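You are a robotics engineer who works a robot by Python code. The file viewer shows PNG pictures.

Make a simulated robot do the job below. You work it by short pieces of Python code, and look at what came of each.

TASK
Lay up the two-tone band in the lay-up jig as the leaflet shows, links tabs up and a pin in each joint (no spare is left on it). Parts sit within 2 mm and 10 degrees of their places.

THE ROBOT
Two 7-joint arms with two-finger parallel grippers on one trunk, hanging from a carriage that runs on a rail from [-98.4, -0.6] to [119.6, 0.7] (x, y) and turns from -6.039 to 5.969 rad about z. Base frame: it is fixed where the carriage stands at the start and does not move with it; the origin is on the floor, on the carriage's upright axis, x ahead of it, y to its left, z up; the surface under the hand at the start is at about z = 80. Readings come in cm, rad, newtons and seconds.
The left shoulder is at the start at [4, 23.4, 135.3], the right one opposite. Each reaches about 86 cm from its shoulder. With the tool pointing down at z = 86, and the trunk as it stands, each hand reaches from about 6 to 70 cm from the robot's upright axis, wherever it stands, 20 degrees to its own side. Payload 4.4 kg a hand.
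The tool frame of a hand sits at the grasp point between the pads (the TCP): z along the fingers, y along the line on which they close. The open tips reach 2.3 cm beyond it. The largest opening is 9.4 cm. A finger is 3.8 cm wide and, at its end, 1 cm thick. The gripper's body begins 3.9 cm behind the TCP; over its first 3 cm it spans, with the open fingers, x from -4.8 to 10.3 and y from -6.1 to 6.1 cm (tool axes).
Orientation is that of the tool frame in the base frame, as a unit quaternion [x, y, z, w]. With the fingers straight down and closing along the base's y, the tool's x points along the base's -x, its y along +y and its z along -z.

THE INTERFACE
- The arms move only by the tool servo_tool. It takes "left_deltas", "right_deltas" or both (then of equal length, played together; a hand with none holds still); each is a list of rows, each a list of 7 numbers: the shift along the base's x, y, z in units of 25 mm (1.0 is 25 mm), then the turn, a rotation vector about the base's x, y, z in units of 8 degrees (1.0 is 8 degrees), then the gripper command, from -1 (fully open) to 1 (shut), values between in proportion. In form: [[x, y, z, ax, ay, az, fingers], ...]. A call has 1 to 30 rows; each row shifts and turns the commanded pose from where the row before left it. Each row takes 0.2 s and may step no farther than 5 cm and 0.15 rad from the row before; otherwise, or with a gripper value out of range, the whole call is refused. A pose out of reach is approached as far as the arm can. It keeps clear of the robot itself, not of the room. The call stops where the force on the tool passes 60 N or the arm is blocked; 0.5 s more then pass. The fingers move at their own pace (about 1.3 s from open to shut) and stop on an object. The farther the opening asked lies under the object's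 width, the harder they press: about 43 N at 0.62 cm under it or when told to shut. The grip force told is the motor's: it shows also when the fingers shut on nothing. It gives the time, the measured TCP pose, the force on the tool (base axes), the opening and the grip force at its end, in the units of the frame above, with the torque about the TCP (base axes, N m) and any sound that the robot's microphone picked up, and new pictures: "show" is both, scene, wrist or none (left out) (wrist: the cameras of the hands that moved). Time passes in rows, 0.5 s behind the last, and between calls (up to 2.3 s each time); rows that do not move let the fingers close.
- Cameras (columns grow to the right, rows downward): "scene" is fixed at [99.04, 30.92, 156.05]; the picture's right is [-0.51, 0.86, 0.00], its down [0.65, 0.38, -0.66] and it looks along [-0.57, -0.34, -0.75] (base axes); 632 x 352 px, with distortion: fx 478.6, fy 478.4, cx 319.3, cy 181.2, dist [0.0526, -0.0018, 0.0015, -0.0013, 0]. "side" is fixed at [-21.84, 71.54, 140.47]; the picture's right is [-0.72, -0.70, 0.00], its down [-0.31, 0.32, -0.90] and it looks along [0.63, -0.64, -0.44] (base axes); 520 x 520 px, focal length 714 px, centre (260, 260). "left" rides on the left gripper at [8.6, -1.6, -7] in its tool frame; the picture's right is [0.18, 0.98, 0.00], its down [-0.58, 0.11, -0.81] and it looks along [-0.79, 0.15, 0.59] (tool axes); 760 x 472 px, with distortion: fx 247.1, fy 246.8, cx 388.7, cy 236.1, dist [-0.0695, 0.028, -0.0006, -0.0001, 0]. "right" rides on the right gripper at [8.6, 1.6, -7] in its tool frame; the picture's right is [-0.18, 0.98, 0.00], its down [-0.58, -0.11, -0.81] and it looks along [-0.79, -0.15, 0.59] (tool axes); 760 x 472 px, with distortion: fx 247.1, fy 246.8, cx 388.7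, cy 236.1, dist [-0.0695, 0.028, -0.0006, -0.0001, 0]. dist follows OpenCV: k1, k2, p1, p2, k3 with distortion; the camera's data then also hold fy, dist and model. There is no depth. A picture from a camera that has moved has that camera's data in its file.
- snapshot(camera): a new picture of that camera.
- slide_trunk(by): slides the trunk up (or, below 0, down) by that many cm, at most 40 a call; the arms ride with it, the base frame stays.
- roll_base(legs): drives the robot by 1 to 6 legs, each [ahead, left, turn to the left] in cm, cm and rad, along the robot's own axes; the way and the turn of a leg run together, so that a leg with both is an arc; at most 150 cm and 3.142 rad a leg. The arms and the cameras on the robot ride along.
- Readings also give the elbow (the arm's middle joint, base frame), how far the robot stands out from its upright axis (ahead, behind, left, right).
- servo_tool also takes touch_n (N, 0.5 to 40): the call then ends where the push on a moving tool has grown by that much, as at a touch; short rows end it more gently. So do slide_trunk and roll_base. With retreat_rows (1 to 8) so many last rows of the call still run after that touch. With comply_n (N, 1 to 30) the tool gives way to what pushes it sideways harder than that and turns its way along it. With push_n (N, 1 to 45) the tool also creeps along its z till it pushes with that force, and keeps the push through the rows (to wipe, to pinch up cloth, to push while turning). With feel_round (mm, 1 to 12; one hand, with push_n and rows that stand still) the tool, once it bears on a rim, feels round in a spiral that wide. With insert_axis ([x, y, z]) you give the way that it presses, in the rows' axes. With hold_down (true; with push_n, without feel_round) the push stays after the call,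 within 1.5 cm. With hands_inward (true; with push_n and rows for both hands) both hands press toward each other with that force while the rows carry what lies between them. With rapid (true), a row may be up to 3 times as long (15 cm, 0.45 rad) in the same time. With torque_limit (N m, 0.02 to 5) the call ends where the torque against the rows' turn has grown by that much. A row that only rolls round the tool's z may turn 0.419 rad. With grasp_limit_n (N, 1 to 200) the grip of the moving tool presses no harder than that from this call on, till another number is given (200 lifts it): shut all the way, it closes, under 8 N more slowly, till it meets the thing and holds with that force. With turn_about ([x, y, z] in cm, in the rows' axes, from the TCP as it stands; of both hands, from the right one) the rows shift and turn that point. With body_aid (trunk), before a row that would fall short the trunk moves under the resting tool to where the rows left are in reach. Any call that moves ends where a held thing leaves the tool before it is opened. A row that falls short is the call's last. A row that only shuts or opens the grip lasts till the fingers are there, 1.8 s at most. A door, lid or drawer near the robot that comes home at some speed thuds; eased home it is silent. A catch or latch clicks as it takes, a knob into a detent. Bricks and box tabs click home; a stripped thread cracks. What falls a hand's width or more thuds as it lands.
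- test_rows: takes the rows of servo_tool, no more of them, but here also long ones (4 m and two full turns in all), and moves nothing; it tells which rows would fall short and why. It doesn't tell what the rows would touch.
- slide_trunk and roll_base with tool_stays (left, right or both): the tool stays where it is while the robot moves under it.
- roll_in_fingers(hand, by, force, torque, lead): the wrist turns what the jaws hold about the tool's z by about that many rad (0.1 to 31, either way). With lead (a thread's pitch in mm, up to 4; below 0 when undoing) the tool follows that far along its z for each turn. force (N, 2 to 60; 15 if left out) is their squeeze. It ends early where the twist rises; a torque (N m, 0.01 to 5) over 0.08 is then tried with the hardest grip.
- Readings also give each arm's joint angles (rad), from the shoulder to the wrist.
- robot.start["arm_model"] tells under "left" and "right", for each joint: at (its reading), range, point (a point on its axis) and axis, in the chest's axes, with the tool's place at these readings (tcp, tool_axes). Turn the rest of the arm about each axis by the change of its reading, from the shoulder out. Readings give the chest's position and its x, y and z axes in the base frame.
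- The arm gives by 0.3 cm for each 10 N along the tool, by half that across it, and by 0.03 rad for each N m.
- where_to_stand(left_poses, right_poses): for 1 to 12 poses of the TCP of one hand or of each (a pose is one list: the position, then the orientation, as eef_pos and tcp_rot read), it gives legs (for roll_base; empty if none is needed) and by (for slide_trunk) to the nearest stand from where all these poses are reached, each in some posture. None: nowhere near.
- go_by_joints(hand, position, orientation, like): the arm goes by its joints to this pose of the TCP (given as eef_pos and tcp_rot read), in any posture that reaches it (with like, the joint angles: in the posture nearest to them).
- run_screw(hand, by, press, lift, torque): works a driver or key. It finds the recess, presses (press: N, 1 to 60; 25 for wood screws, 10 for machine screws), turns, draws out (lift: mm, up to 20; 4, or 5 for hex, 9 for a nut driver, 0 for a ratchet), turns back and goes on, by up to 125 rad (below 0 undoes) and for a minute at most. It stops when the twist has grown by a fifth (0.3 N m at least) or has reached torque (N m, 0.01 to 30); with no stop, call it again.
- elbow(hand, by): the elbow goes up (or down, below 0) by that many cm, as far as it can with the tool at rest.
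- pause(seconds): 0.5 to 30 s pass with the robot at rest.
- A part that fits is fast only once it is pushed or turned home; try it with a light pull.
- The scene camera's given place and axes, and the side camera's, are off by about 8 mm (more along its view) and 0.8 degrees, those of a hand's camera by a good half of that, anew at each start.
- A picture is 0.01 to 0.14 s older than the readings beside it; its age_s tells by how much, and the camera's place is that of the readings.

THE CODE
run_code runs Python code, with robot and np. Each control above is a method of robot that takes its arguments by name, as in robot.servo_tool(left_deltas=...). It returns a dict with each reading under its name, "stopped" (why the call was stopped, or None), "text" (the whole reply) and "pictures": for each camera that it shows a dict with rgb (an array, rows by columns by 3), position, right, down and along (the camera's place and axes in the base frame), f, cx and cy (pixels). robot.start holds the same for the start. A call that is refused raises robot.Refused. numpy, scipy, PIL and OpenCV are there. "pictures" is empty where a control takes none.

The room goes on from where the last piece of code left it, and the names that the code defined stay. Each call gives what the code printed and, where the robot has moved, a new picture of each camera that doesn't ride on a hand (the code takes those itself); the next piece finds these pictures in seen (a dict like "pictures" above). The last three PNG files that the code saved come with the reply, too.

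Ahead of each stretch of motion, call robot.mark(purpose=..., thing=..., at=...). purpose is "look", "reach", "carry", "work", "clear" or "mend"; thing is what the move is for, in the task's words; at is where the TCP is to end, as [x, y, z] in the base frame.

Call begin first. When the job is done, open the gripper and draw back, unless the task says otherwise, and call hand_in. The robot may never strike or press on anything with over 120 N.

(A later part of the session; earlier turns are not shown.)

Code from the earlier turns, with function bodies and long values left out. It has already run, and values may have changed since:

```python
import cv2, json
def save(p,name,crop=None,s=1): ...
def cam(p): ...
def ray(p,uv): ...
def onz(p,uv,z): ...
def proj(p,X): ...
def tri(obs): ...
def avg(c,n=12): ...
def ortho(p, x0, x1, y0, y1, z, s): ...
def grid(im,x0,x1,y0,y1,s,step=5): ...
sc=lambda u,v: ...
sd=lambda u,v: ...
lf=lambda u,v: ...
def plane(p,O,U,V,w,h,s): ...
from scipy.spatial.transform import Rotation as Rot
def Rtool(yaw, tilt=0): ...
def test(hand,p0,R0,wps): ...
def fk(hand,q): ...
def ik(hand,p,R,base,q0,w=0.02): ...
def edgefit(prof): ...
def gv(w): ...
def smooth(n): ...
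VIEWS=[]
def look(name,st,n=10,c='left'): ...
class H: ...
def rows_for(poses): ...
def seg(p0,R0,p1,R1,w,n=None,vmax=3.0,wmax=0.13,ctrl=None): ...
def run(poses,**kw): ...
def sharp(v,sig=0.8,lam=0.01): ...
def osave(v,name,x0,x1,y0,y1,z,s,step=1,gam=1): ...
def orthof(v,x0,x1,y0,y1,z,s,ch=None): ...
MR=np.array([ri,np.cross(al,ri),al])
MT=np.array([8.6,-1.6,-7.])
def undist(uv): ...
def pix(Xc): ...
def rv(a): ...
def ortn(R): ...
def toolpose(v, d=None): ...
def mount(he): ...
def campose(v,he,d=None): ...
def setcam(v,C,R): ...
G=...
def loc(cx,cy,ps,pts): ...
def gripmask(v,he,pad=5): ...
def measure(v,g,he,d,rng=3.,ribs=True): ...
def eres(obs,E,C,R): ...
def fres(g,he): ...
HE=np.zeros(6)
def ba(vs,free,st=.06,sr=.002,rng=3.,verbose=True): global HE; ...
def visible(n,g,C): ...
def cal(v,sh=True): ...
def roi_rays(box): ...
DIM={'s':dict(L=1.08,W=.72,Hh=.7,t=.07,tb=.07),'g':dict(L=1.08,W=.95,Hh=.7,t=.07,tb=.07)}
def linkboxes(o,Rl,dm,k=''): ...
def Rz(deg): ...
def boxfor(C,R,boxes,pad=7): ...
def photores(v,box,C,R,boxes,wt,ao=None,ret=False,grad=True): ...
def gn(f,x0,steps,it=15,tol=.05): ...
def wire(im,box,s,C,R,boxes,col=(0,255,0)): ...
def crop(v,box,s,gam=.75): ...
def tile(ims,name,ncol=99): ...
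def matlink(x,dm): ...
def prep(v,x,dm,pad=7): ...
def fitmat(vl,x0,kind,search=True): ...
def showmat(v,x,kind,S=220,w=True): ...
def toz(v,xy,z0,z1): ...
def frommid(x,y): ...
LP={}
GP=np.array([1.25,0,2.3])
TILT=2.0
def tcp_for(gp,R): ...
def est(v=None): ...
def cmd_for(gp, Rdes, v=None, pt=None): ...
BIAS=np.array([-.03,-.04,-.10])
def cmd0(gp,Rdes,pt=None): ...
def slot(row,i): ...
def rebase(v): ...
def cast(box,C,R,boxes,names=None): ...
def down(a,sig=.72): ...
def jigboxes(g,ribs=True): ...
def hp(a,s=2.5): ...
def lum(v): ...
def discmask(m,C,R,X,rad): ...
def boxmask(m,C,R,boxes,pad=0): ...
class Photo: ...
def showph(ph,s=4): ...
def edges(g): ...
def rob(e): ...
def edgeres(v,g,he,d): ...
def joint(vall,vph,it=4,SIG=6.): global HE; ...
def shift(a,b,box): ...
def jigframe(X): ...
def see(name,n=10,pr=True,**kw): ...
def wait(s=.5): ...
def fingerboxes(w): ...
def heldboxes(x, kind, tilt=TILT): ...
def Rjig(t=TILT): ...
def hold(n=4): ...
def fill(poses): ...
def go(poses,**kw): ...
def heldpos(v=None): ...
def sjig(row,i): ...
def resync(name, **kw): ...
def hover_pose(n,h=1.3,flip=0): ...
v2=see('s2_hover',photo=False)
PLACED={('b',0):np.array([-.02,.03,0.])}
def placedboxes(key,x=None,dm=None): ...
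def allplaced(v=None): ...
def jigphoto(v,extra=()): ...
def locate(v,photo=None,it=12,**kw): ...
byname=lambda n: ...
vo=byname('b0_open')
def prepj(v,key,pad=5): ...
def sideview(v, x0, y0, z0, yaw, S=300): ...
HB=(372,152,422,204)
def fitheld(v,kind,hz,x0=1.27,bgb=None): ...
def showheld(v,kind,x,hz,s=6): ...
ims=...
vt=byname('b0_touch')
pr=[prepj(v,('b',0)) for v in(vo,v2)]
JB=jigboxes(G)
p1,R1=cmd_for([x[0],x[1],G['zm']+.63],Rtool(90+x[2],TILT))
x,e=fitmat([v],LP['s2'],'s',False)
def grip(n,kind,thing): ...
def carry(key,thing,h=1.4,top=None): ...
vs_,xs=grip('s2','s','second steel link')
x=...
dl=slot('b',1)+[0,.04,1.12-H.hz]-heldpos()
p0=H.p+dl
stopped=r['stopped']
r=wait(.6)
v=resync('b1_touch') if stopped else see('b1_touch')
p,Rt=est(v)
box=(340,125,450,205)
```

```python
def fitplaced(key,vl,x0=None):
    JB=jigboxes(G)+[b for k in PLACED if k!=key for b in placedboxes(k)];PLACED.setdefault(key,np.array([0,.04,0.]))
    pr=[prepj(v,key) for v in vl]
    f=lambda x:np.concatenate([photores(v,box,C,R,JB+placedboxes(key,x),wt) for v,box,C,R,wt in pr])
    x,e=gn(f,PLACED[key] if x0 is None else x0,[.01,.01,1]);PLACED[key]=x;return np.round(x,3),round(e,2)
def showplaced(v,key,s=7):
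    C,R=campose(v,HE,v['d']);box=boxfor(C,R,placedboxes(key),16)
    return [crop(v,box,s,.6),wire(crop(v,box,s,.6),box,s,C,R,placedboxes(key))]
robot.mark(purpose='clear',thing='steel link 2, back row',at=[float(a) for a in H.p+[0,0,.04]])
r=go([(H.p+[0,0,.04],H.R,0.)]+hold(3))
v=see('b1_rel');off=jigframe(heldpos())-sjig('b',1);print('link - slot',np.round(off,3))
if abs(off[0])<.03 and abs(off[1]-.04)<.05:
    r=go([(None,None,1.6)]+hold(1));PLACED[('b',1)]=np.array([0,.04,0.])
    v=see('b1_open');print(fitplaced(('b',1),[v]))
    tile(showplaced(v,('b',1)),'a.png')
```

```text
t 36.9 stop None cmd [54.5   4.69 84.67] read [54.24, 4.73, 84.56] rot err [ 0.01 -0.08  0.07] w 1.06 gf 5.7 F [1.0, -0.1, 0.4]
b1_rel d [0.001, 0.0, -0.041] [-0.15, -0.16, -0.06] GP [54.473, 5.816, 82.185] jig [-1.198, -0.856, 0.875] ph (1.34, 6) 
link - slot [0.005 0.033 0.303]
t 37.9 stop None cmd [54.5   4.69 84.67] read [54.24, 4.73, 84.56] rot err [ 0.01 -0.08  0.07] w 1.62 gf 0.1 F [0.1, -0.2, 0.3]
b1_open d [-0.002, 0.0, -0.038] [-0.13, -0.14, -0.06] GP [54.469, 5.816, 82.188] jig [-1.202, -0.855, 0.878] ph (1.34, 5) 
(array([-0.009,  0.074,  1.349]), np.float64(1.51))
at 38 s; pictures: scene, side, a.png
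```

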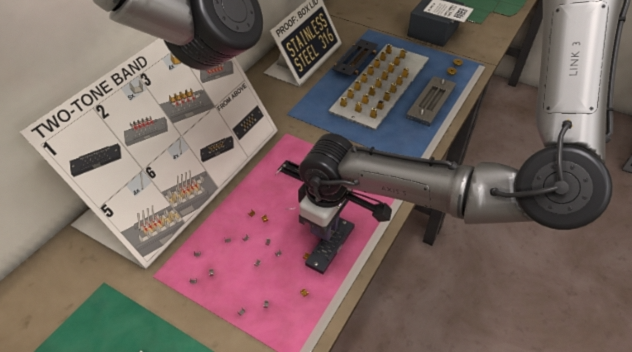

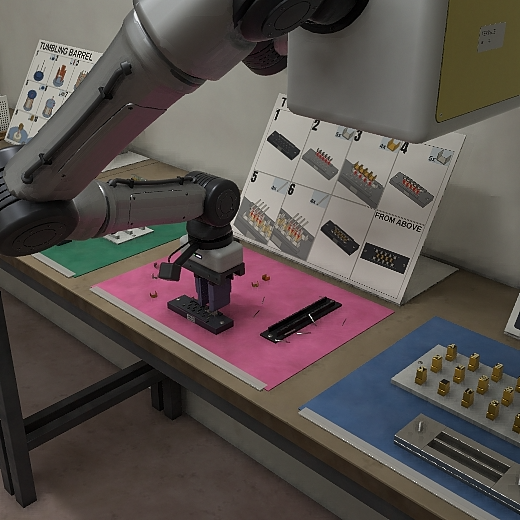

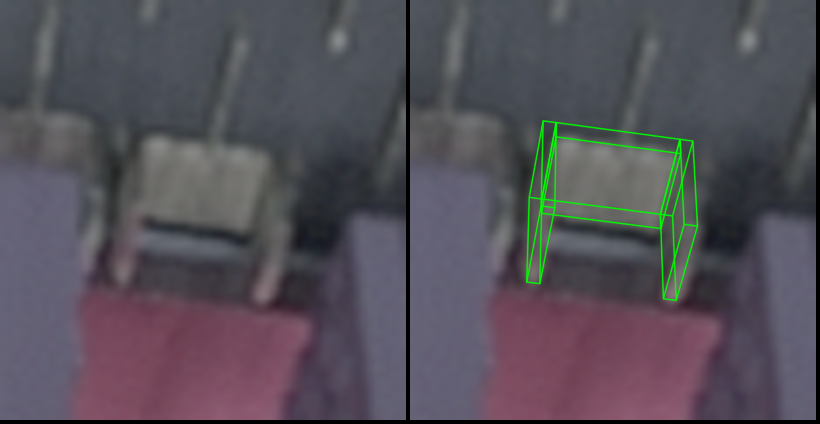

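```python
cand=[byname(n) for n in['mid','h1','s1_down','b0_hover3','s2_hover','b1_hover']]
def bestviews(xy,n=2,cand_=None):
    out=[]
    for v in cand_ or cand:
        C,R=campose(v,HE,v['d']);X=np.r_[xy[:2],G['zm']+.4];Xc=(X-C)@R.T
        if Xc[2]<2 or np.hypot(*Xc[:2])>1.8*Xc[2]: continue
        uv=pix(Xc[None])[0]
        if not(15<uv[0]<745 and 15<uv[1]<457): continue
        m=gripmask(v,HE,2);k=int(200/Xc[2])
        if m[max(0,int(uv[1])-k):int(uv[1])+k,max(0,int(uv[0])-k):int(uv[0])+k].mean()>.05: continue
        out.append((Xc[2],v))
    return [v for _,v in sorted(out,key=lambda a:a[0])[:n]]
LP.update(s9=np.array([61.1,-3.7,0]),s10=np.array([62.6,-7.8,0]),s11=np.array([64.7,-10.7,0]),s12=np.array([70,-13.4,0]))
ims=[]
for n in['s3','s4','s5','s6','s7','s8','s9','s10','s11','s12','g1','g2','g3']:
    vl=bestviews(LP[n])
    if not vl: print(n,'no view');continue
    x,e=fitmat(vl,LP[n],n[0],n in('s9','s10','s11','s12'));LP[n]=x;print(n,np.round(x,2),round(e,2),[v['name'] for v in vl]);ims.append(showmat(vl[0],x,n[0],160))
tile(ims,'a.png',7)
USED={'s1','s2'}
def clearance(n,w=1.8,flip=0,xg=1.25):
    x=LP[n];Rt=Rtool(90+x[2]+flip).as_matrix();out=[]
    for m,y in LP.items():
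        if m==n or m in USED: continue
        pts=np.r_[y[:2],0]+np.array([[a*.52,b*DIM[m[0]]['W']/2,0] for a in(-1,0,1) for b in(-1,0,1)])@Rz(y[2]).T
        q=(pts-np.r_[x[:2],0])@Rt+[xg,0,0]
        out.append((round(float(np.hypot(np.maximum(np.abs(q[:,0])-1.9,0),np.maximum(np.abs(q[:,1])-w/2-1.05,0)).min()),2),m))
    return min(out)
for n in LP:
    if n not in USED: print(n,clearance(n),end='; ')
```

```text
s3 [ 62.    -0.63 -19.44] 2.2 ['s1_down', 'b1_hover']
s4 [65.68 -2.62  6.14] 2.43 ['s1_down', 's2_hover']
s5 [71.5   3.36 27.27] 2.44 ['s2_hover', 'b1_hover']
s6 [71.56 -8.6  54.81] 6.62 ['s1_down', 'b1_hover']
s7 [ 74.18 -10.02 -61.54] 4.16 ['s1_down', 'b1_hover']
s8 [74.73  0.52 -8.62] 3.46 ['s2_hover', 'b1_hover']
s9 [61.05 -3.65 16.99] 2.64 ['s1_down']
s10 [62.51 -7.88 -6.32] 5.13 ['s1_down']
s11 [ 64.69 -10.83 -68.08] 3.52 ['s1_down']
s12 no view
g1 [66.34  7.75 68.41] 3.93 ['s2_hover', 'b1_hover']
g2 [56.95 -7.25 53.2 ] 4.55 ['h1', 'mid']
g3 [ 57.21 -10.39  -9.45] 3.51 ['h1', 'mid']
s3 (0.0, 's9'); s4 (1.67, 's3'); s5 (0.27, 's8'); s6 (0.0, 's7'); s7 (0.01, 's6'); s8 (2.0, 's5'); g1 (2.69, 's5'); g2 (0.0, 'g3'); g3 (1.74, 'g2'); s9 (0.8, 's10'); s10 (0.0, 's11'); s11 (1.05, 's10'); s12 (3.03, 's7');
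at 38 s; pictures: a.png
```

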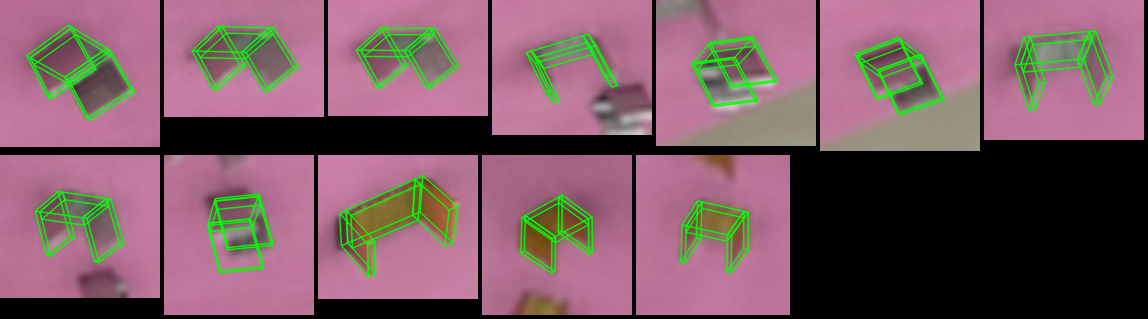

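```python
def leave_to(p1,R1,w,zt=None,n_hold=4):
    up=H.p+[0,0,.6];zt=max(up[2],p1[2]+1)+1.2 if zt is None else zt
    return go([(H.p+[0,0,.2],H.R,H.w),(up,H.R,H.w)]+seg(up,H.R,p1,R1,w,vmax=2.6,ctrl=[np.r_[up[:2],zt],np.r_[p1[:2],zt+.5]])+hold(n_hold))
def linkyaw(n,x=None):
    x=LP[n] if x is None else x
    return 90+x[2]+FLIP.get(n,0)
FLIP={}
def approach(n,thing,w=1.7):
    x=LP[n];p1,R1=cmd0([x[0],x[1],G['zm']+1.4],Rtool(linkyaw(n),TILT))
    robot.mark(purpose='reach',thing=thing,at=[float(a) for a in p1+[0,0,-.75]])
    leave_to(p1,R1,w)
    v=see(n+'_hover',photo=False);x0=LP[n].copy();x,e=fitmat([v],x0,n[0],False);x[2]=x0[2]+(x[2]-x0[2]+90)%180-90;LP[n]=x
    p,Rt=est();print('link',np.round(x,2),round(e,2),'link-GP',np.round(np.r_[x[:2],G['zm']]-p-Rt@GP,3));return v
def descend(n,w=1.7,h=.66):
    x=LP[n];p1,R1=cmd_for([x[0],x[1],G['zm']+h],Rtool(linkyaw(n),TILT))
    go(seg(H.p,H.R,p1,R1,w,n=4)+hold(3))
    v=see(n+'_down');x0=x.copy();x,e=fitmat([v],x0,n[0],False);x[2]=x0[2]+(x[2]-x0[2]+90)%180-90;LP[n]=x
    p,Rt=est();rel=Rt.T@(np.r_[x[:2],G['zm']]-p);print('link',np.round(x,2),round(e,2),'in tool',np.round(rel,3));return v,rel
vh=approach('s9','third steel link');ims=[showmat(vh,LP['s9'],'s',250)]
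vd,rel=descend('s9');ims+=[showmat(vd,LP['s9'],'s',250),crop(vh,(150,0,650,300),1.5)]
tile(ims,'a.png')
```

```text
t 41.2 stop None cmd [61.43 -4.73 83.98] read [61.23, -4.72, 83.92] rot err [ 0.2  -0.28 -0.29] w 1.62 gf 0.0 F [0.7, 0.1, 0.2]
s9_hover d [-0.003, -0.017, 0.027] [0.13, -0.08, -0.17] GP [61.058, -3.665, 81.57] jig [5.339, -10.37, 0.26] ph None 
link [61.21 -3.59 21.36] 2.18 link-GP [ 0.155  0.074 -1.429]
t 42.7 stop None cmd [61.67 -4.62 83.22] read [61.51, -4.58, 83.18] rot err [-0.01  0.09 -0.13] w 1.62 gf 0.1 F [0.7, 0.1, 0.2]
s9_down d [-0.006, -0.027, 0.044] [0.01, 0.15, -0.03] GP [61.199, -3.607, 80.817] jig [5.481, -10.313, -0.492] ph None 
link [61.17 -3.64 19.74] 1.45 in tool [ 1.254 -0.042  2.977]
at 43 s; pictures: scene, side, a.png
```

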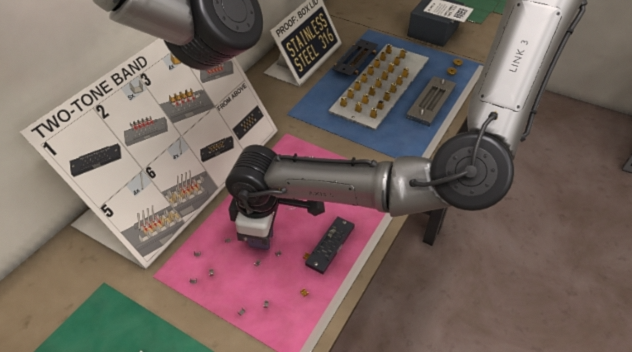

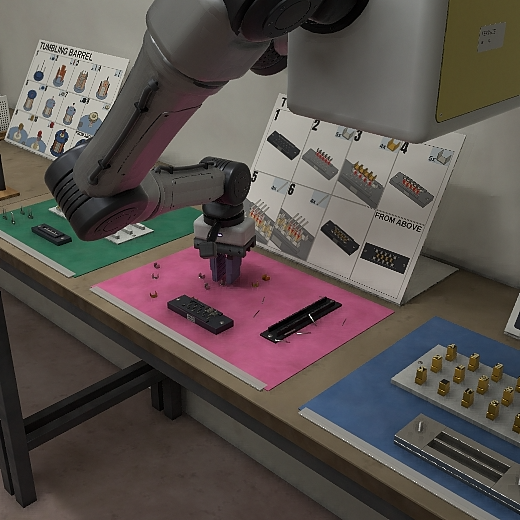

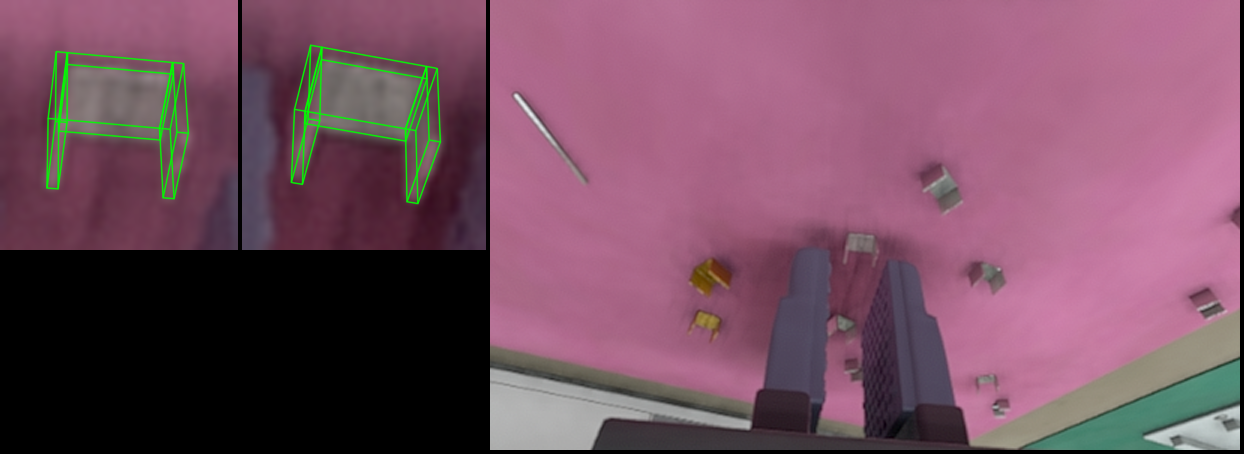

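```python
def lower(key,thing,ty=.04):
    Rj=rv([0,0,G['jpsi']]);dl=slot(*key)+Rj@[0,ty,0]+[0,0,1.1-H.hz]-heldpos();p0=H.p+dl
    robot.mark(purpose='carry',thing=thing,at=[float(a) for a in p0+[0,0,-.22]])
    r=go(seg(H.p,H.R,p0,H.R,0.,n=2)+[(p0+[0,0,-.05*k],H.R,0.) for k in range(1,8)],touch_n=1.6)
    stopped=r['stopped'];r=wait(.6)
    if stopped: H.p=p0+[0,0,-.23]
    v=see('%s%d_touch'%key,pr=False);p,Rt=est(v)
    if stopped: H.p=H.p+[0,0,v['d'][2]];v['cmd']=(H.p.copy(),H.R)
    off=jigframe(heldpos())-sjig(*key);print('GP',np.round(jigframe(p+Rt@GP),3),'link - slot',np.round(off,3),'F',r['left_ft_force'],v['ph']);return v,off
def release(key,thing):
    robot.mark(purpose='clear',thing=thing,at=[float(a) for a in H.p])
    go([(None,None,1.65)]+hold(1));PLACED[key]=np.array([0,.04,0.])
    v=see('%s%d_open'%key,pr=False);print('placed',key,fitplaced(key,[v]));return v
def pickplace(n,key,thing,pthing,tol=(.03,.05)):
    vs_,xs=grip(n,n[0],thing);ims=showheld(vs_,n[0],xs,H.hz,4)[1:]
    if not .95<H.st['left_width']<1.12: print('BAD GRIP');return ims
    pre=(est(VIEWS[-2])[1].T@(np.r_[LP[n][:2],G['zm']]-est(VIEWS[-2])[0]))[0]
    USED.add(n);v,x=carry(key,pthing);ims+=showheld(v,n[0],x,H.hz,4)
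    c=np.array([pre,xs[0],x[0]]);H.held[0]=np.median(c);print('held x',np.round(c,3))
    if np.ptp(c)>.1 or abs(x[1])>.06: print('CHECK HOLD');return ims
    v,off=lower(key,pthing)
    if abs(off[0])<tol[0] and abs(off[1]-.04)<tol[1]: ims+=showplaced(release(key,pthing),key,4)
    else: print('OFF CENTRE');ims.append(crop(v,(340,125,450,205),4,.55))
    return ims
tile(pickplace('s9',('b',2),'third steel link','steel link 3, back row'),'a.png')
```

```text
t 44.8 stop None cmd [61.67 -4.62 83.22] read [61.52, -4.57, 83.19] rot err [-0.01  0.09 -0.13] w 0.98 gf 4.5 F [0.7, 0.1, 0.0]
s9_shut d [0.0, -0.025, 0.053] [0.02, 0.13, -0.02] GP [61.206, -3.605, 80.826] jig [5.487, -10.31, -0.483] ph None 
before closing [ 1.254 -0.042  2.977] held fit [ 1.211 -0.013] 2.2 world shift (array([-0.16,  0.13,  1.01]), array([-0.49, -0.4 ,  0.6 ]))
t 48.5 stop None cmd [55.71  4.77 85.15] read [55.45, 4.91, 84.99] rot err [ 0.01 -0.08 -0.01] w 1.04 gf 6.0 F [-0.2, 0.7, 0.2]
b2_hover d [-0.111, 0.045, -0.0] [-0.02, -0.19, -0.2] GP [55.571, 5.945, 82.707] jig [-0.099, -0.732, 1.398] ph (1.24, 5) 
held fit [ 1.249 -0.025] 1.73 link-slot [-0.097  0.085  0.722]
held x [1.254 1.211 1.249]
t 50.5 stop stopped in row 7 (left hand): the force on the tool changed by as much as was asked; the commanded pose now lies on the row's line, as far along as the tool got cmd [55.8   4.69 84.5 ] read [55.63, 4.88, 84.63] rot err [ 0.01 -0.08 -0.01] w 1.04 gf 6.2 F [-0.3, -0.5, 0.2]
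GP [ 0.041 -0.796  0.931] link - slot [0.043 0.059 0.254] F [0.4, -0.6, -0.8] (1.31, 4)
OFF CENTRE
at 51 s; pictures: scene, side, a.png
```

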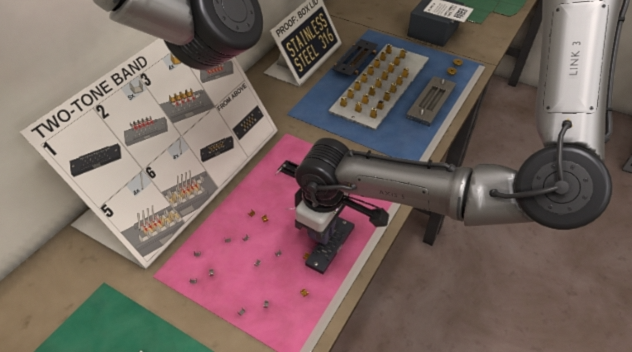

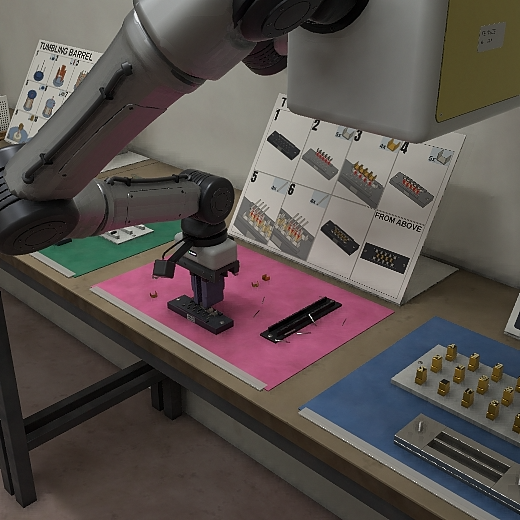

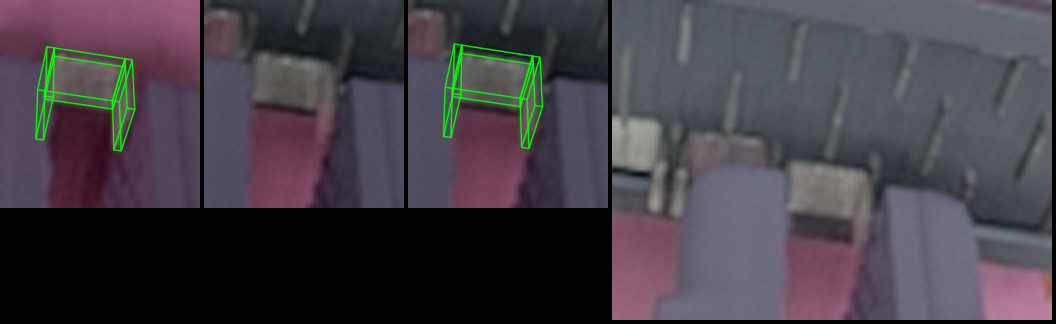

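```python
def nudge(key,thing,dl):
    p1=H.p+dl;robot.mark(purpose='carry',thing=thing,at=[float(a) for a in p1])
    go([(p1,H.R,0.)]+hold(3));v=see('%s%d_adj'%key,pr=False);p,Rt=est(v)
    off=jigframe(heldpos())-sjig(*key);print('GP',np.round(jigframe(p+Rt@GP),3),'link - slot',np.round(off,3),v['ph']);return v,off
key=('b',2);v,off=nudge(key,'steel link 3, back row',np.array([-.035,-.01,0]))
if abs(off[0])<.03 and abs(off[1]-.04)<.05: tile(showplaced(release(key,'steel link 3, back row'),key,5),'a.png')
```

```text
t 51.9 stop None cmd [55.77  4.68 84.68] read [55.6, 4.64, 84.55] rot err [ 0.09 -0.16 -0.17] w 1.04 gf 5.6 F [-0.4, 1.1, 0.1]
GP [ 0.088 -0.82   0.947] link - slot [0.089 0.036 0.27 ] (1.27, 2)
at 52 s; pictures: scene, side
```

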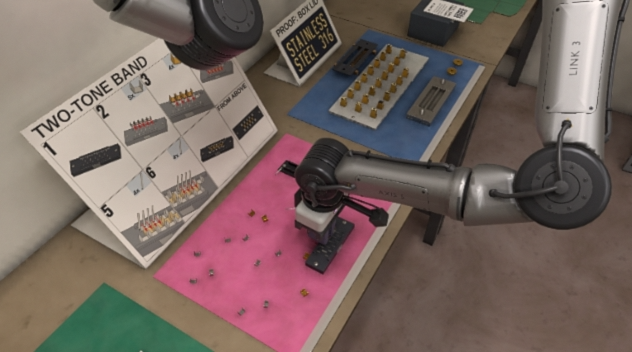

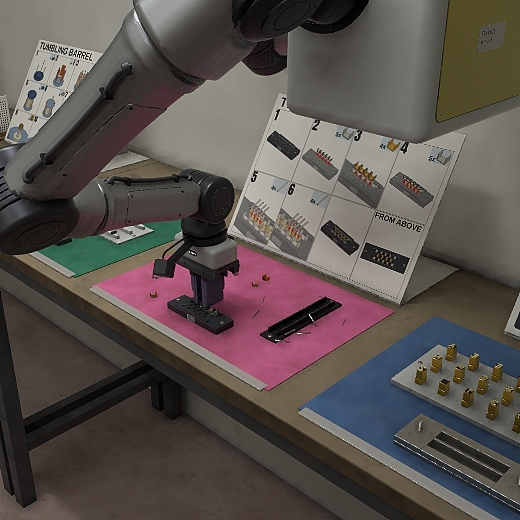

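```python
np.set_printoptions(linewidth=200,suppress=True)
for v in VIEWS:
    if v.get('ph') and 'cmd' in v:
        p,Rt=est(v);Rc=ortn(np.array([v['right'],v['down'],v['along']]));pc=np.array(v['position'])-Rc.T@MR@MT
        a,b,_=fk('left',v['q']);a=rv([0,0,-.0015])@a+[21.78,.25,135.5]
        print('%-10s'%v['name'],'true-cmd',np.round(p-v['cmd'][0]-BIAS,2),'read-true',np.round(v['tcp']-p,2),'camread-true',np.round(pc-p,2),'fk-true',np.round(a-p,2),v['q'],v['chest'][2])
```

```text
b0_hover   true-cmd [-0.06  0.02  0.01] read-true [-0.02  0.16  0.14] camread-true [-0.02  0.18  0.21] fk-true [-0.19  0.26  0.1 ] [ 0.771  0.445 -1.693  1.852  0.731 -1.333 -0.021] 135.5
b0_hover2  true-cmd [-0.06  0.09  0.05] read-true [0.01 0.1  0.11] camread-true [0.   0.11 0.19] fk-true [-0.15  0.16  0.11] [ 0.771  0.445 -1.691  1.852  0.733 -1.333 -0.023] 135.5
b0_hover3  true-cmd [-0.02  0.07  0.06] read-true [-0.05  0.1   0.11] camread-true [-0.04  0.12  0.19] fk-true [-0.2   0.18  0.1 ] [ 0.771  0.445 -1.691  1.852  0.733 -1.333 -0.023] 135.5
b0_low     true-cmd [-0.01 -0.04  0.05] read-true [0.05 0.19 0.07] camread-true [0.01 0.04 0.04] fk-true [-0.18  0.18  0.13] [ 0.766  0.431 -1.695  1.824  0.733 -1.328 -0.03 ] 135.5
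b0_low2    true-cmd [-0.04 -0.01  0.  ] read-true [-0.05  0.08  0.03] camread-true [-0.03  0.09  0.09] fk-true [-0.15  0.17  0.11] [ 0.764  0.433 -1.696  1.822  0.731 -1.325 -0.031] 135.5
b0_low3    true-cmd [-0.01 -0.02 -0.  ] read-true [-0.09  0.08  0.04] camread-true [-0.05  0.09  0.1 ] fk-true [-0.18  0.17  0.12] [ 0.764  0.433 -1.696  1.822  0.731 -1.325 -0.031] 135.5
b0_touch   true-cmd [ 0.06 -0.   -0.01] read-true [-0.13  0.11 -0.02] camread-true [-0.13  0.03  0.07] fk-true [-0.1   0.14  0.18] [ 0.763  0.431 -1.696  1.815  0.73  -1.321 -0.033] 135.5
b0_open    true-cmd [ 0.05 -0.   -0.  ] read-true [-0.13  0.11 -0.01] camread-true [-0.12  0.03  0.09] fk-true [-0.06  0.14  0.18] [ 0.763  0.431 -1.696  1.815  0.728 -1.321 -0.033] 135.5
s2_hover   true-cmd [-0.03 -0.02 -0.01] read-true [-0.04 -0.03  0.07] camread-true [-0.02  0.16  0.07] fk-true [-0.14  0.13  0.18] [ 0.735  0.305 -1.59   1.648  0.74  -1.346  0.147] 135.5
s2_down    true-cmd [ 0.01 -0.05 -0.07] read-true [-0.02 -0.01 -0.06] camread-true [-0.05  0.06  0.17] fk-true [-0.12  0.12  0.17] [ 0.716  0.298 -1.576  1.623  0.721 -1.349  0.208] 135.5
b1_hover   true-cmd [ 0.01  0.03 -0.  ] read-true [-0.1   0.14 -0.01] camread-true [-0.03  0.05  0.07] fk-true [-0.1   0.23  0.12] [ 0.77   0.44  -1.663  1.82   0.745 -1.335 -0.063] 135.5
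b1_touch   true-cmd [-0. -0.  0.] read-true [-0.23  0.08  0.03] camread-true [-0.03  0.12  0.03] fk-true [-0.11  0.24  0.14] [ 0.777  0.435 -1.682  1.806  0.747 -1.316 -0.056] 135.47
b1_rel     true-cmd [ 0.    0.   -0.04] read-true [-0.23  0.08  0.03] camread-true [-0.03  0.12  0.03] fk-true [-0.11  0.24  0.14] [ 0.777  0.435 -1.682  1.806  0.747 -1.316 -0.056] 135.47
b1_open    true-cmd [-0.    0.   -0.04] read-true [-0.23  0.08  0.03] camread-true [-0.03  0.12  0.03] fk-true [-0.11  0.24  0.14] [ 0.777  0.435 -1.682  1.806  0.747 -1.316 -0.056] 135.47
b2_hover   true-cmd [-0.11  0.05 -0.  ] read-true [-0.12  0.13 -0.06] camread-true [-0.06  0.12  0.07] fk-true [-0.23  0.15  0.15] [ 0.782  0.436 -1.658  1.798  0.764 -1.325 -0.086] 135.49
b2_touch   true-cmd [-0.07  0.06  0.  ] read-true [-0.07  0.17  0.05] camread-true [-0.07  0.11  0.17] fk-true [-0.19  0.18  0.16] [ 0.778  0.431 -1.658  1.78   0.763 -1.316 -0.093] 135.49
b2_adj     true-cmd [0.01 0.04 0.01] read-true [-0.15 -0.04 -0.05] camread-true [-0.07  0.1   0.17] fk-true [-0.2   0.19  0.1 ] [ 0.778  0.429 -1.658  1.777  0.763 -1.318 -0.093] 135.49
at 52 s; pictures: none, as the robot has not moved
```

```python
v,off=nudge(key,'steel link 3, back row',np.array([-.075,0,-.01]));print(v['q'],v['d'][:3])
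if abs(off[0])<.03 and abs(off[1]-.04)<.05: tile(showplaced(release(key,'steel link 3, back row'),key,5),'a.png')
```

```text
t 52.8 stop None cmd [55.69  4.68 84.67] read [55.54, 4.76, 84.72] rot err [ 0.01 -0.08 -0.17] w 1.04 gf 5.9 F [0.5, 0.6, 0.8]
GP [ 0.003 -0.911  0.971] link - slot [ 0.005 -0.056  0.294] (1.34, 3)
[ 0.778  0.429 -1.658  1.78   0.763 -1.318 -0.091] [ 0.00480737 -0.04035627  0.05031867]
at 53 s; pictures: scene, side
```

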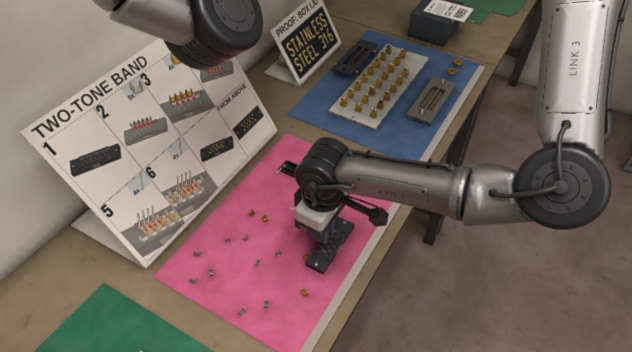

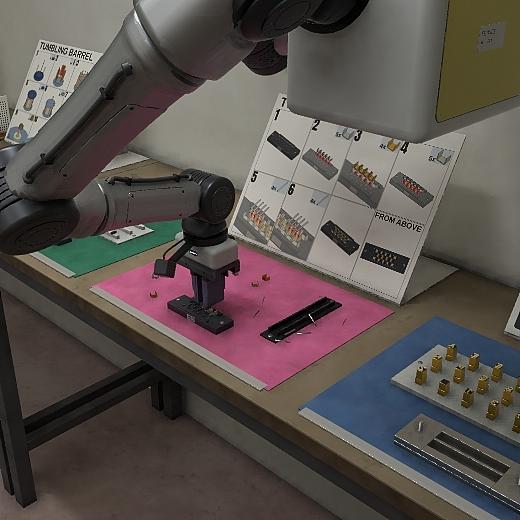

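```python
def wnudge(dxy,w=None,n=3):
    W=H.p-16.2*H.R.apply([0,0,1]);Q=Rot.from_rotvec([dxy[1]/19.,-dxy[0]/19.,0])
    return [(W+Q.apply(H.p-W),Q*H.R,H.w if w is None else w)]+hold(n)
def nudge(key,thing,dxy):
    ps=wnudge(dxy);robot.mark(purpose='carry',thing=thing,at=[float(a) for a in ps[0][0]])
    go(ps);v=see('%s%d_adj'%key,pr=False);p,Rt=est(v)
    off=jigframe(heldpos())-sjig(*key);print('asked',np.round(dxy,3),'GP',np.round(jigframe(p+Rt@GP),3),'link - slot',np.round(off,3),v['q']);return v,off
v,off=nudge(key,'steel link 3, back row',np.array([0,.04])-off[:2])
if abs(off[0])<.03 and abs(off[1]-.04)<.05: tile(showplaced(release(key,'steel link 3, back row'),key,5),'a.png')
```

```text
t 53.7 stop None cmd [55.69  4.76 84.67] read [55.56, 4.79, 84.72] rot err [-0.28 -0.1  -0.17] w 1.04 gf 6.4 F [-0.3, 0.0, 0.0]
asked [-0.005  0.096] GP [ 0.024 -0.863  0.979] link - slot [ 0.026 -0.008  0.302] [ 0.778  0.429 -1.658  1.78   0.761 -1.318 -0.091]
t 54.7 stop None cmd [55.69  4.76 84.67] read [55.55, 4.73, 84.72] rot err [ 0.05  0.07 -0.01] w 1.61 gf 0.0 F [-0.3, 0.5, -0.8]
placed ('b', 2) (array([ 0.005, -0.086,  3.355]), np.float64(3.32))
at 55 s; pictures: scene, side, a.png
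```

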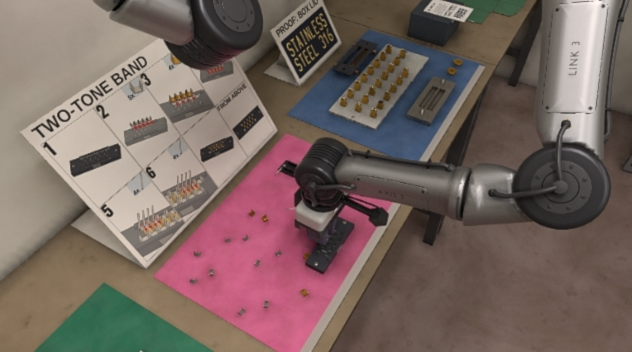

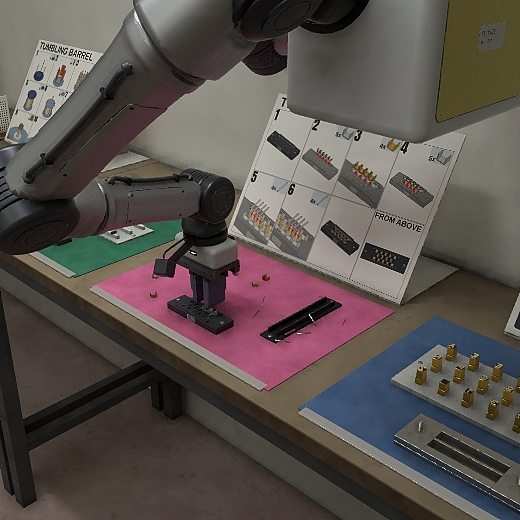

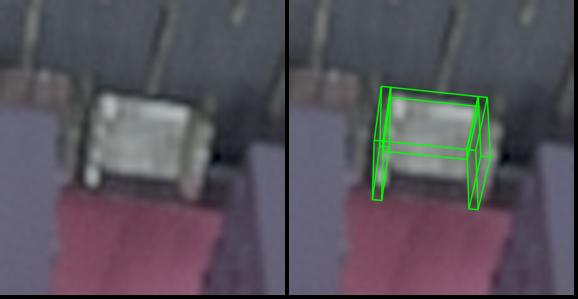

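```python
v=H.v;p,Rt=est(v);print('held pt at opening',np.round(jigframe(heldpos())-sjig(*key),3),v['q'],v['ph'])
def fit6(key,vl,x0):
    JB=jigboxes(G)+[b for k in PLACED if k!=key for b in placedboxes(k)];pr=[prepj(v,key,7) for v in vl]
    f=lambda x:np.concatenate([photores(v,box,C,R,JB+placedboxes(key,x),wt) for v,box,C,R,wt in pr])
    return f
f=fit6(key,[v],None)
def lowz(x,W=.68): return np.sin(np.radians(abs(x[0])))*W/2+np.sin(np.radians(abs(x[1])))*.52
for a in(-10,-18,-25):
    g=lambda x:f(np.array([x[0],x[1],x[2],lowz(x[3:]),x[3],x[4]]))
    x,e=gn(g,[0,0,0,a,0],[.01,.01,1,1.5,1.5],20);print(np.round(x,3),e)
x6=np.array([x[0],x[1],x[2],lowz(x[3:]),x[3],x[4]]);PLACED[key]=x6
tile(showplaced(v,key,10),'a.png')
```

```text
held pt at opening [-0.002  0.015  0.295] [ 0.778  0.428 -1.658  1.778  0.766 -1.323 -0.093] (1.35, 4)
[ -0.049  -0.108   0.063 -26.399   3.723] 2.8141812307721863
[ -0.067  -0.112  -0.266 -28.261   4.643] 2.8399025931843243
[ -0.047  -0.121  -0.03  -27.618   2.904] 2.8258937506802075
at 55 s; pictures: a.png
```

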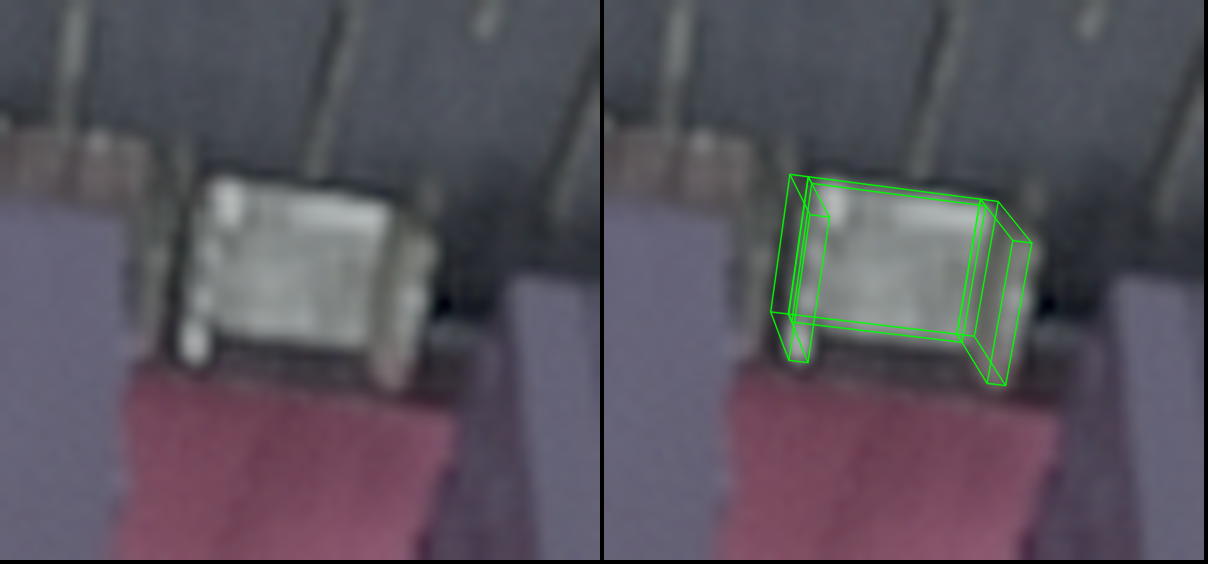

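```python
def jortho(v,x0,x1,y0,y1,z,s,gam=.55):
    q=setcam(v,*campose(v,HE,v['d']))
    if 'sh' not in v: v['sh']=sharp(v)['rgb']
    q['rgb']=(255*(v['sh']/255.)**gam).astype(np.uint8);Rj=rv([0,0,G['jpsi']]);o=np.array([G['jx'],G['jy'],G['jz']])
    im=plane(q,o+Rj@[x0,y1,z],Rj[:,0],-Rj[:,1],x1-x0,y1-y0,s)
    for y in np.arange(np.ceil(y0*10)/10,y1,.1):
        k=abs(y*2-round(y*2))<.01;r_=int(round((y1-y)*s));cv2.line(im,(0,r_),(16 if k else 7,r_),(255,255,0),1)
        if k: cv2.putText(im,'%.1f'%y,(18,r_+4),0,.4,(255,255,0),1)
    for x in np.arange(np.ceil(x0/.6)*.6,x1,.6): c_=int(round((x-x0)*s));cv2.line(im,(c_,0),(c_,10),(255,255,0),1)
    return im
ims=[]
for n,x0 in[('h1',-3.9),('s2_hover',-1.5),('s2_down',-1.5),('b0_hover3',-.3),('b0_low3',-.3)]:
    v=byname(n);locate(v,True,it=3);print(n,np.round(jigframe(campose(v,HE,v['d'])[0]),2));ims.append(jortho(v,x0,x0+1.7,-2.3,2.1,0,180))
tile(ims,'a.png')
print('held shifts',[shift(byname('b2_hover'),v,(386,164,404,177)).tolist() for v in VIEWS if v['name'] in('b2_touch','b2_adj')])
```

```text
h1 [-2.45  4.47 13.82]
s2_hover [-2.68  1.69  8.8 ]
s2_down [-3.17  1.41  8.15]
b0_hover3 [-4.16  7.12 10.18]
b0_low3 [-4.08  6.99  9.39]
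held shifts [[-0.1, 0.37, 1.01], [-0.07, 0.32, 0.95], [-0.08, 0.23, 0.89], [-0.09, 0.24, 0.9]]
at 55 s; pictures: a.png
```

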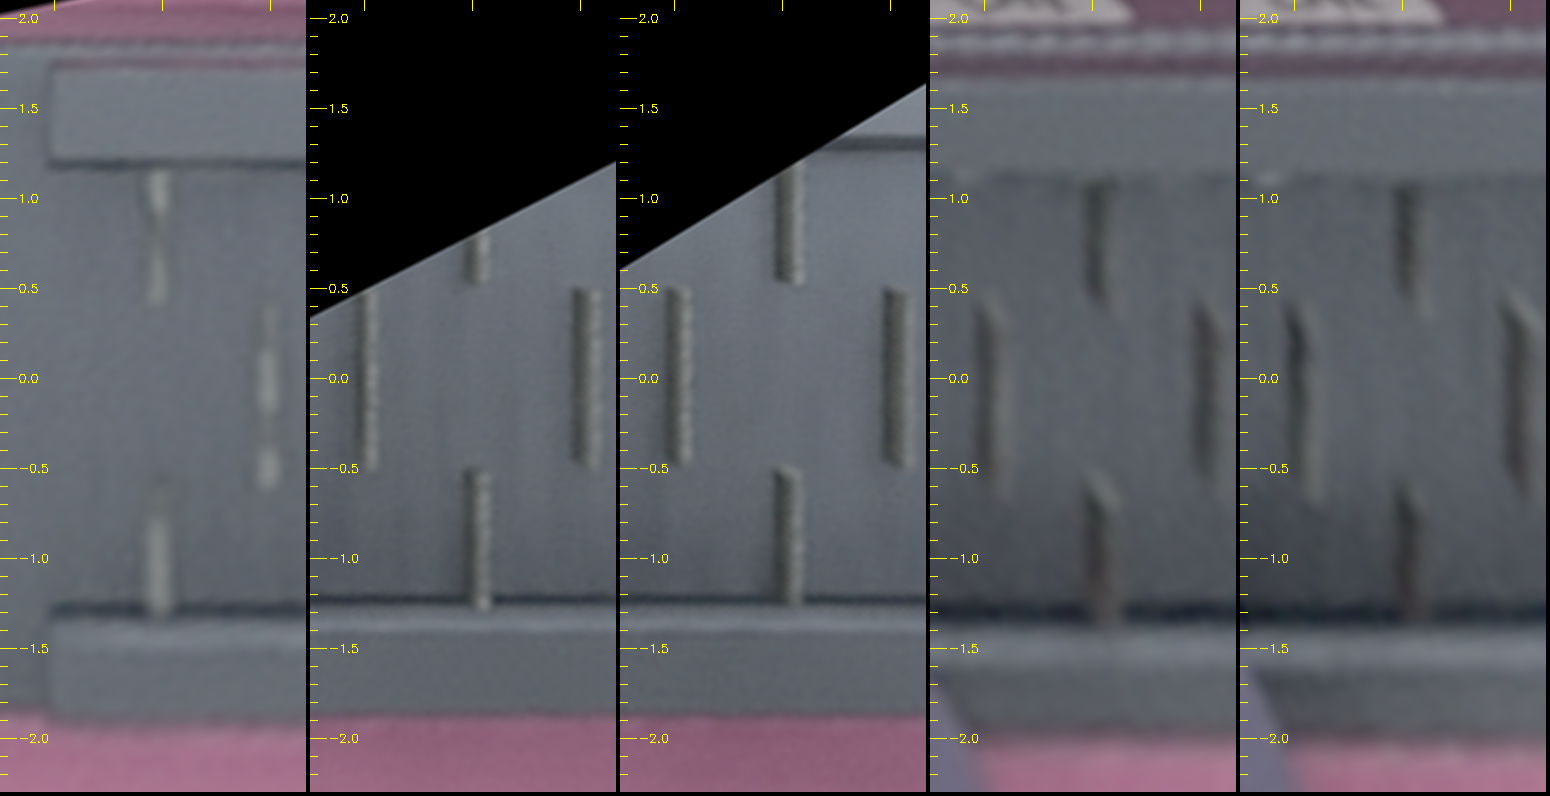

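```python
robot.mark(purpose='mend',thing='steel link 3, tilted on the rail',at=[float(a) for a in H.p+[0,.12,-.05]])
go([(H.p+[0,0,-.06],H.R,H.w)]+hold(2))
v=see('m_down');ims=[crop(v,(365,145,430,205),6,.6)]
p,Rt=est(v);gz=jigframe(p+Rt@GP)[2]
if .87<gz<.98:
    go([(None,None,0.)],grasp_limit_n=3);v=see('m_shut');ims.append(crop(v,(365,145,430,205),6,.6))
tile(ims,'a.png')
```

```text
t 55.4 stop None cmd [55.69  4.76 84.61] read [55.65, 4.8, 84.46] rot err [ 0.21  0.07 -0.01] w 1.61 gf 0.1 F [-0.2, 0.4, 0.8]
m_down d [0.009, -0.043, 0.001] [0.07, 0.0, -0.19] GP [55.666, 5.862, 82.176] jig [-0.004, -0.816, 0.866] ph (1.29, 2)
at 55 s; pictures: scene, side, a.png
```

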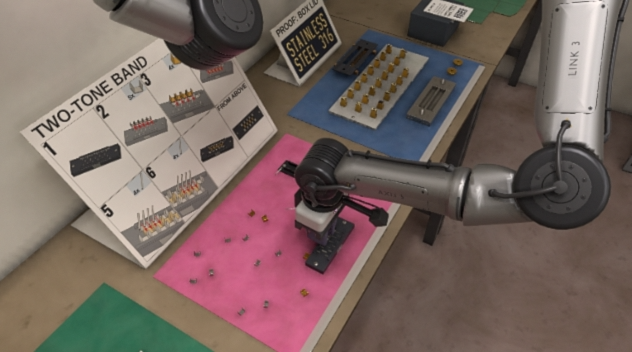

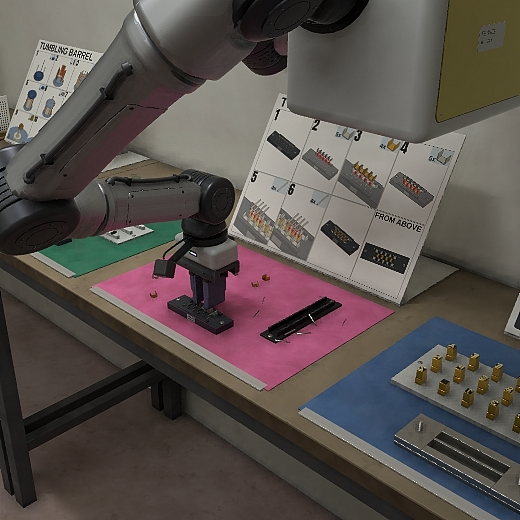

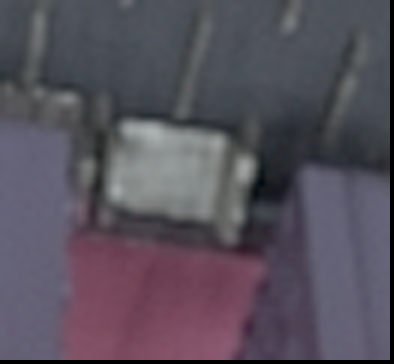

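```python
go([(H.p+[0,0,.05],H.R,H.w)]+hold(2))
v=see('m_up');ims=[crop(v,(345,135,430,205),6,.6)]
p,Rt=est(v);gz=jigframe(p+Rt@GP)[2]
if .89<gz<.985:
    go([(None,None,0.)],grasp_limit_n=3);v=see('m_shut');ims.append(crop(v,(345,135,430,205),6,.6))
tile(ims,'a.png')
```

```text
t 56.2 stop None cmd [55.69  4.76 84.66] read [55.53, 4.78, 84.6] rot err [ 0.05  0.07 -0.01] w 1.61 gf 0.1 F [-0.2, -0.5, -1.0]
m_up d [0.012, -0.038, 0.042] [-0.0, -0.02, -0.19] GP [55.67, 5.863, 82.265] jig [-0.001, -0.814, 0.956] ph (1.29, 2) 
t 57.5 stop None cmd [55.69  4.76 84.66] read [55.52, 4.77, 84.59] rot err [ 0.05  0.07 -0.01] w 0.92 gf 21.8 F [0.1, -0.7, -0.1]
m_shut d [-0.01, -0.032, 0.004] [-0.07, -0.02, -0.19] GP [55.648, 5.867, 82.226] jig [-0.023, -0.811, 0.916] ph (1.25, 7)
at 58 s; pictures: scene, side, a.png
```

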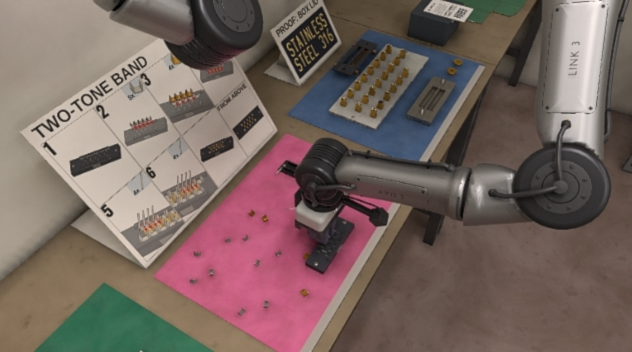

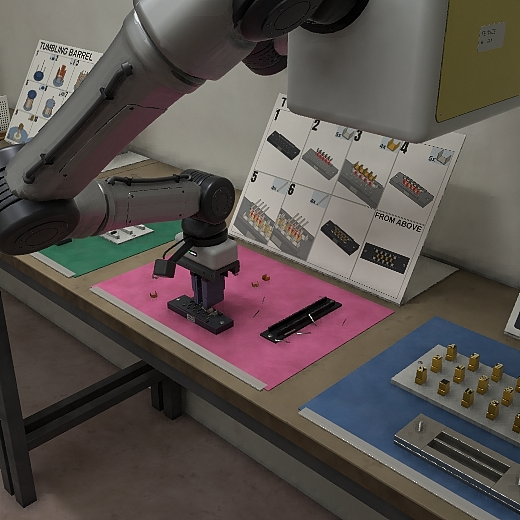

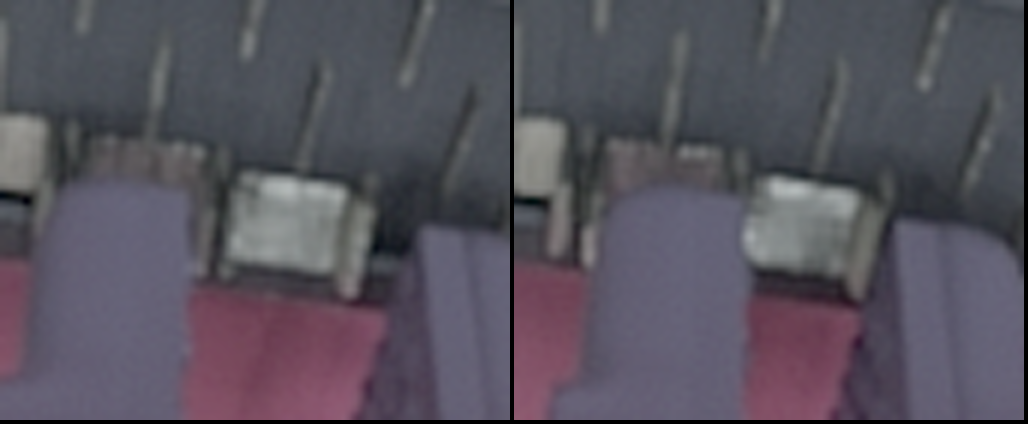

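```python
g0=jigframe(est()[0]+est()[1]@GP)
go([(H.p+[0.01,.12,.02],H.R,0.)]+hold(3))
v=see('m_fwd');ims=[crop(v,(345,135,430,205),6,.6)];g1=jigframe(est()[0]+est()[1]@GP);print('moved',np.round(g1-g0,3))
tile(ims,'a.png')
```

```text
t 58.6 stop None cmd [55.7   4.88 84.68] read [55.56, 4.8, 84.69] rot err [ 0.05  0.07 -0.01] w 0.91 gf 24.1 F [-0.1, 0.7, 0.1]
m_fwd d [0.015, -0.001, 0.083] [-0.02, -0.02, -0.19] GP [55.683, 6.019, 82.326] jig [0.013, -0.658, 1.016] ph (1.25, 3) 
moved [0.036 0.152 0.1  ]
at 59 s; pictures: scene, side, a.png
```

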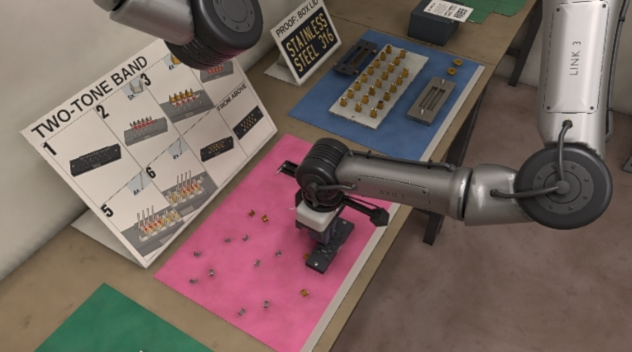

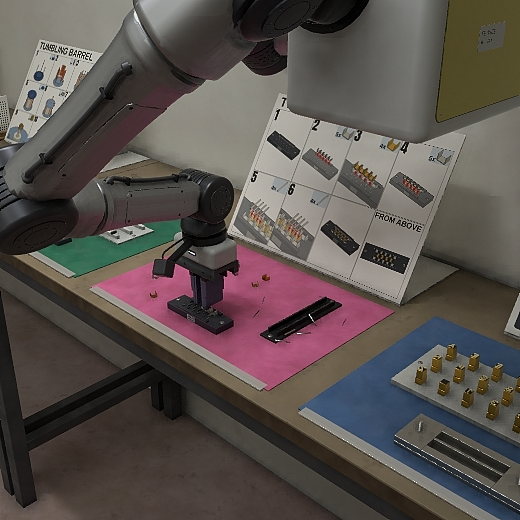

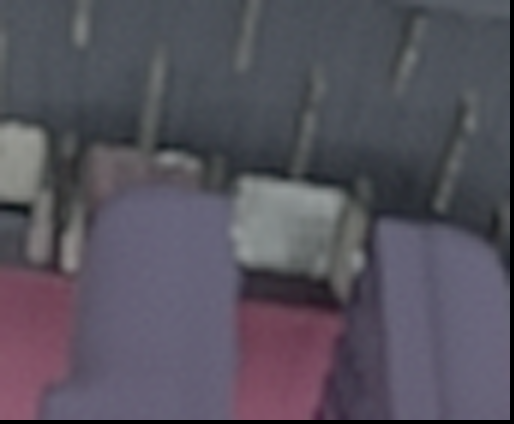

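```python
v=release(key,'steel link 3, back row')
tile(showplaced(v,key,6),'a.png')
```

```text
t 59.4 stop None cmd [55.7   4.88 84.68] read [55.56, 4.8, 84.68] rot err [ 0.05  0.07 -0.01] w 1.63 gf 0.0 F [0.2, 0.0, -0.6]
placed ('b', 2) (array([-0.01 ,  0.106,  1.803]), np.float64(1.46))
at 59 s; pictures: scene, side, a.png
```

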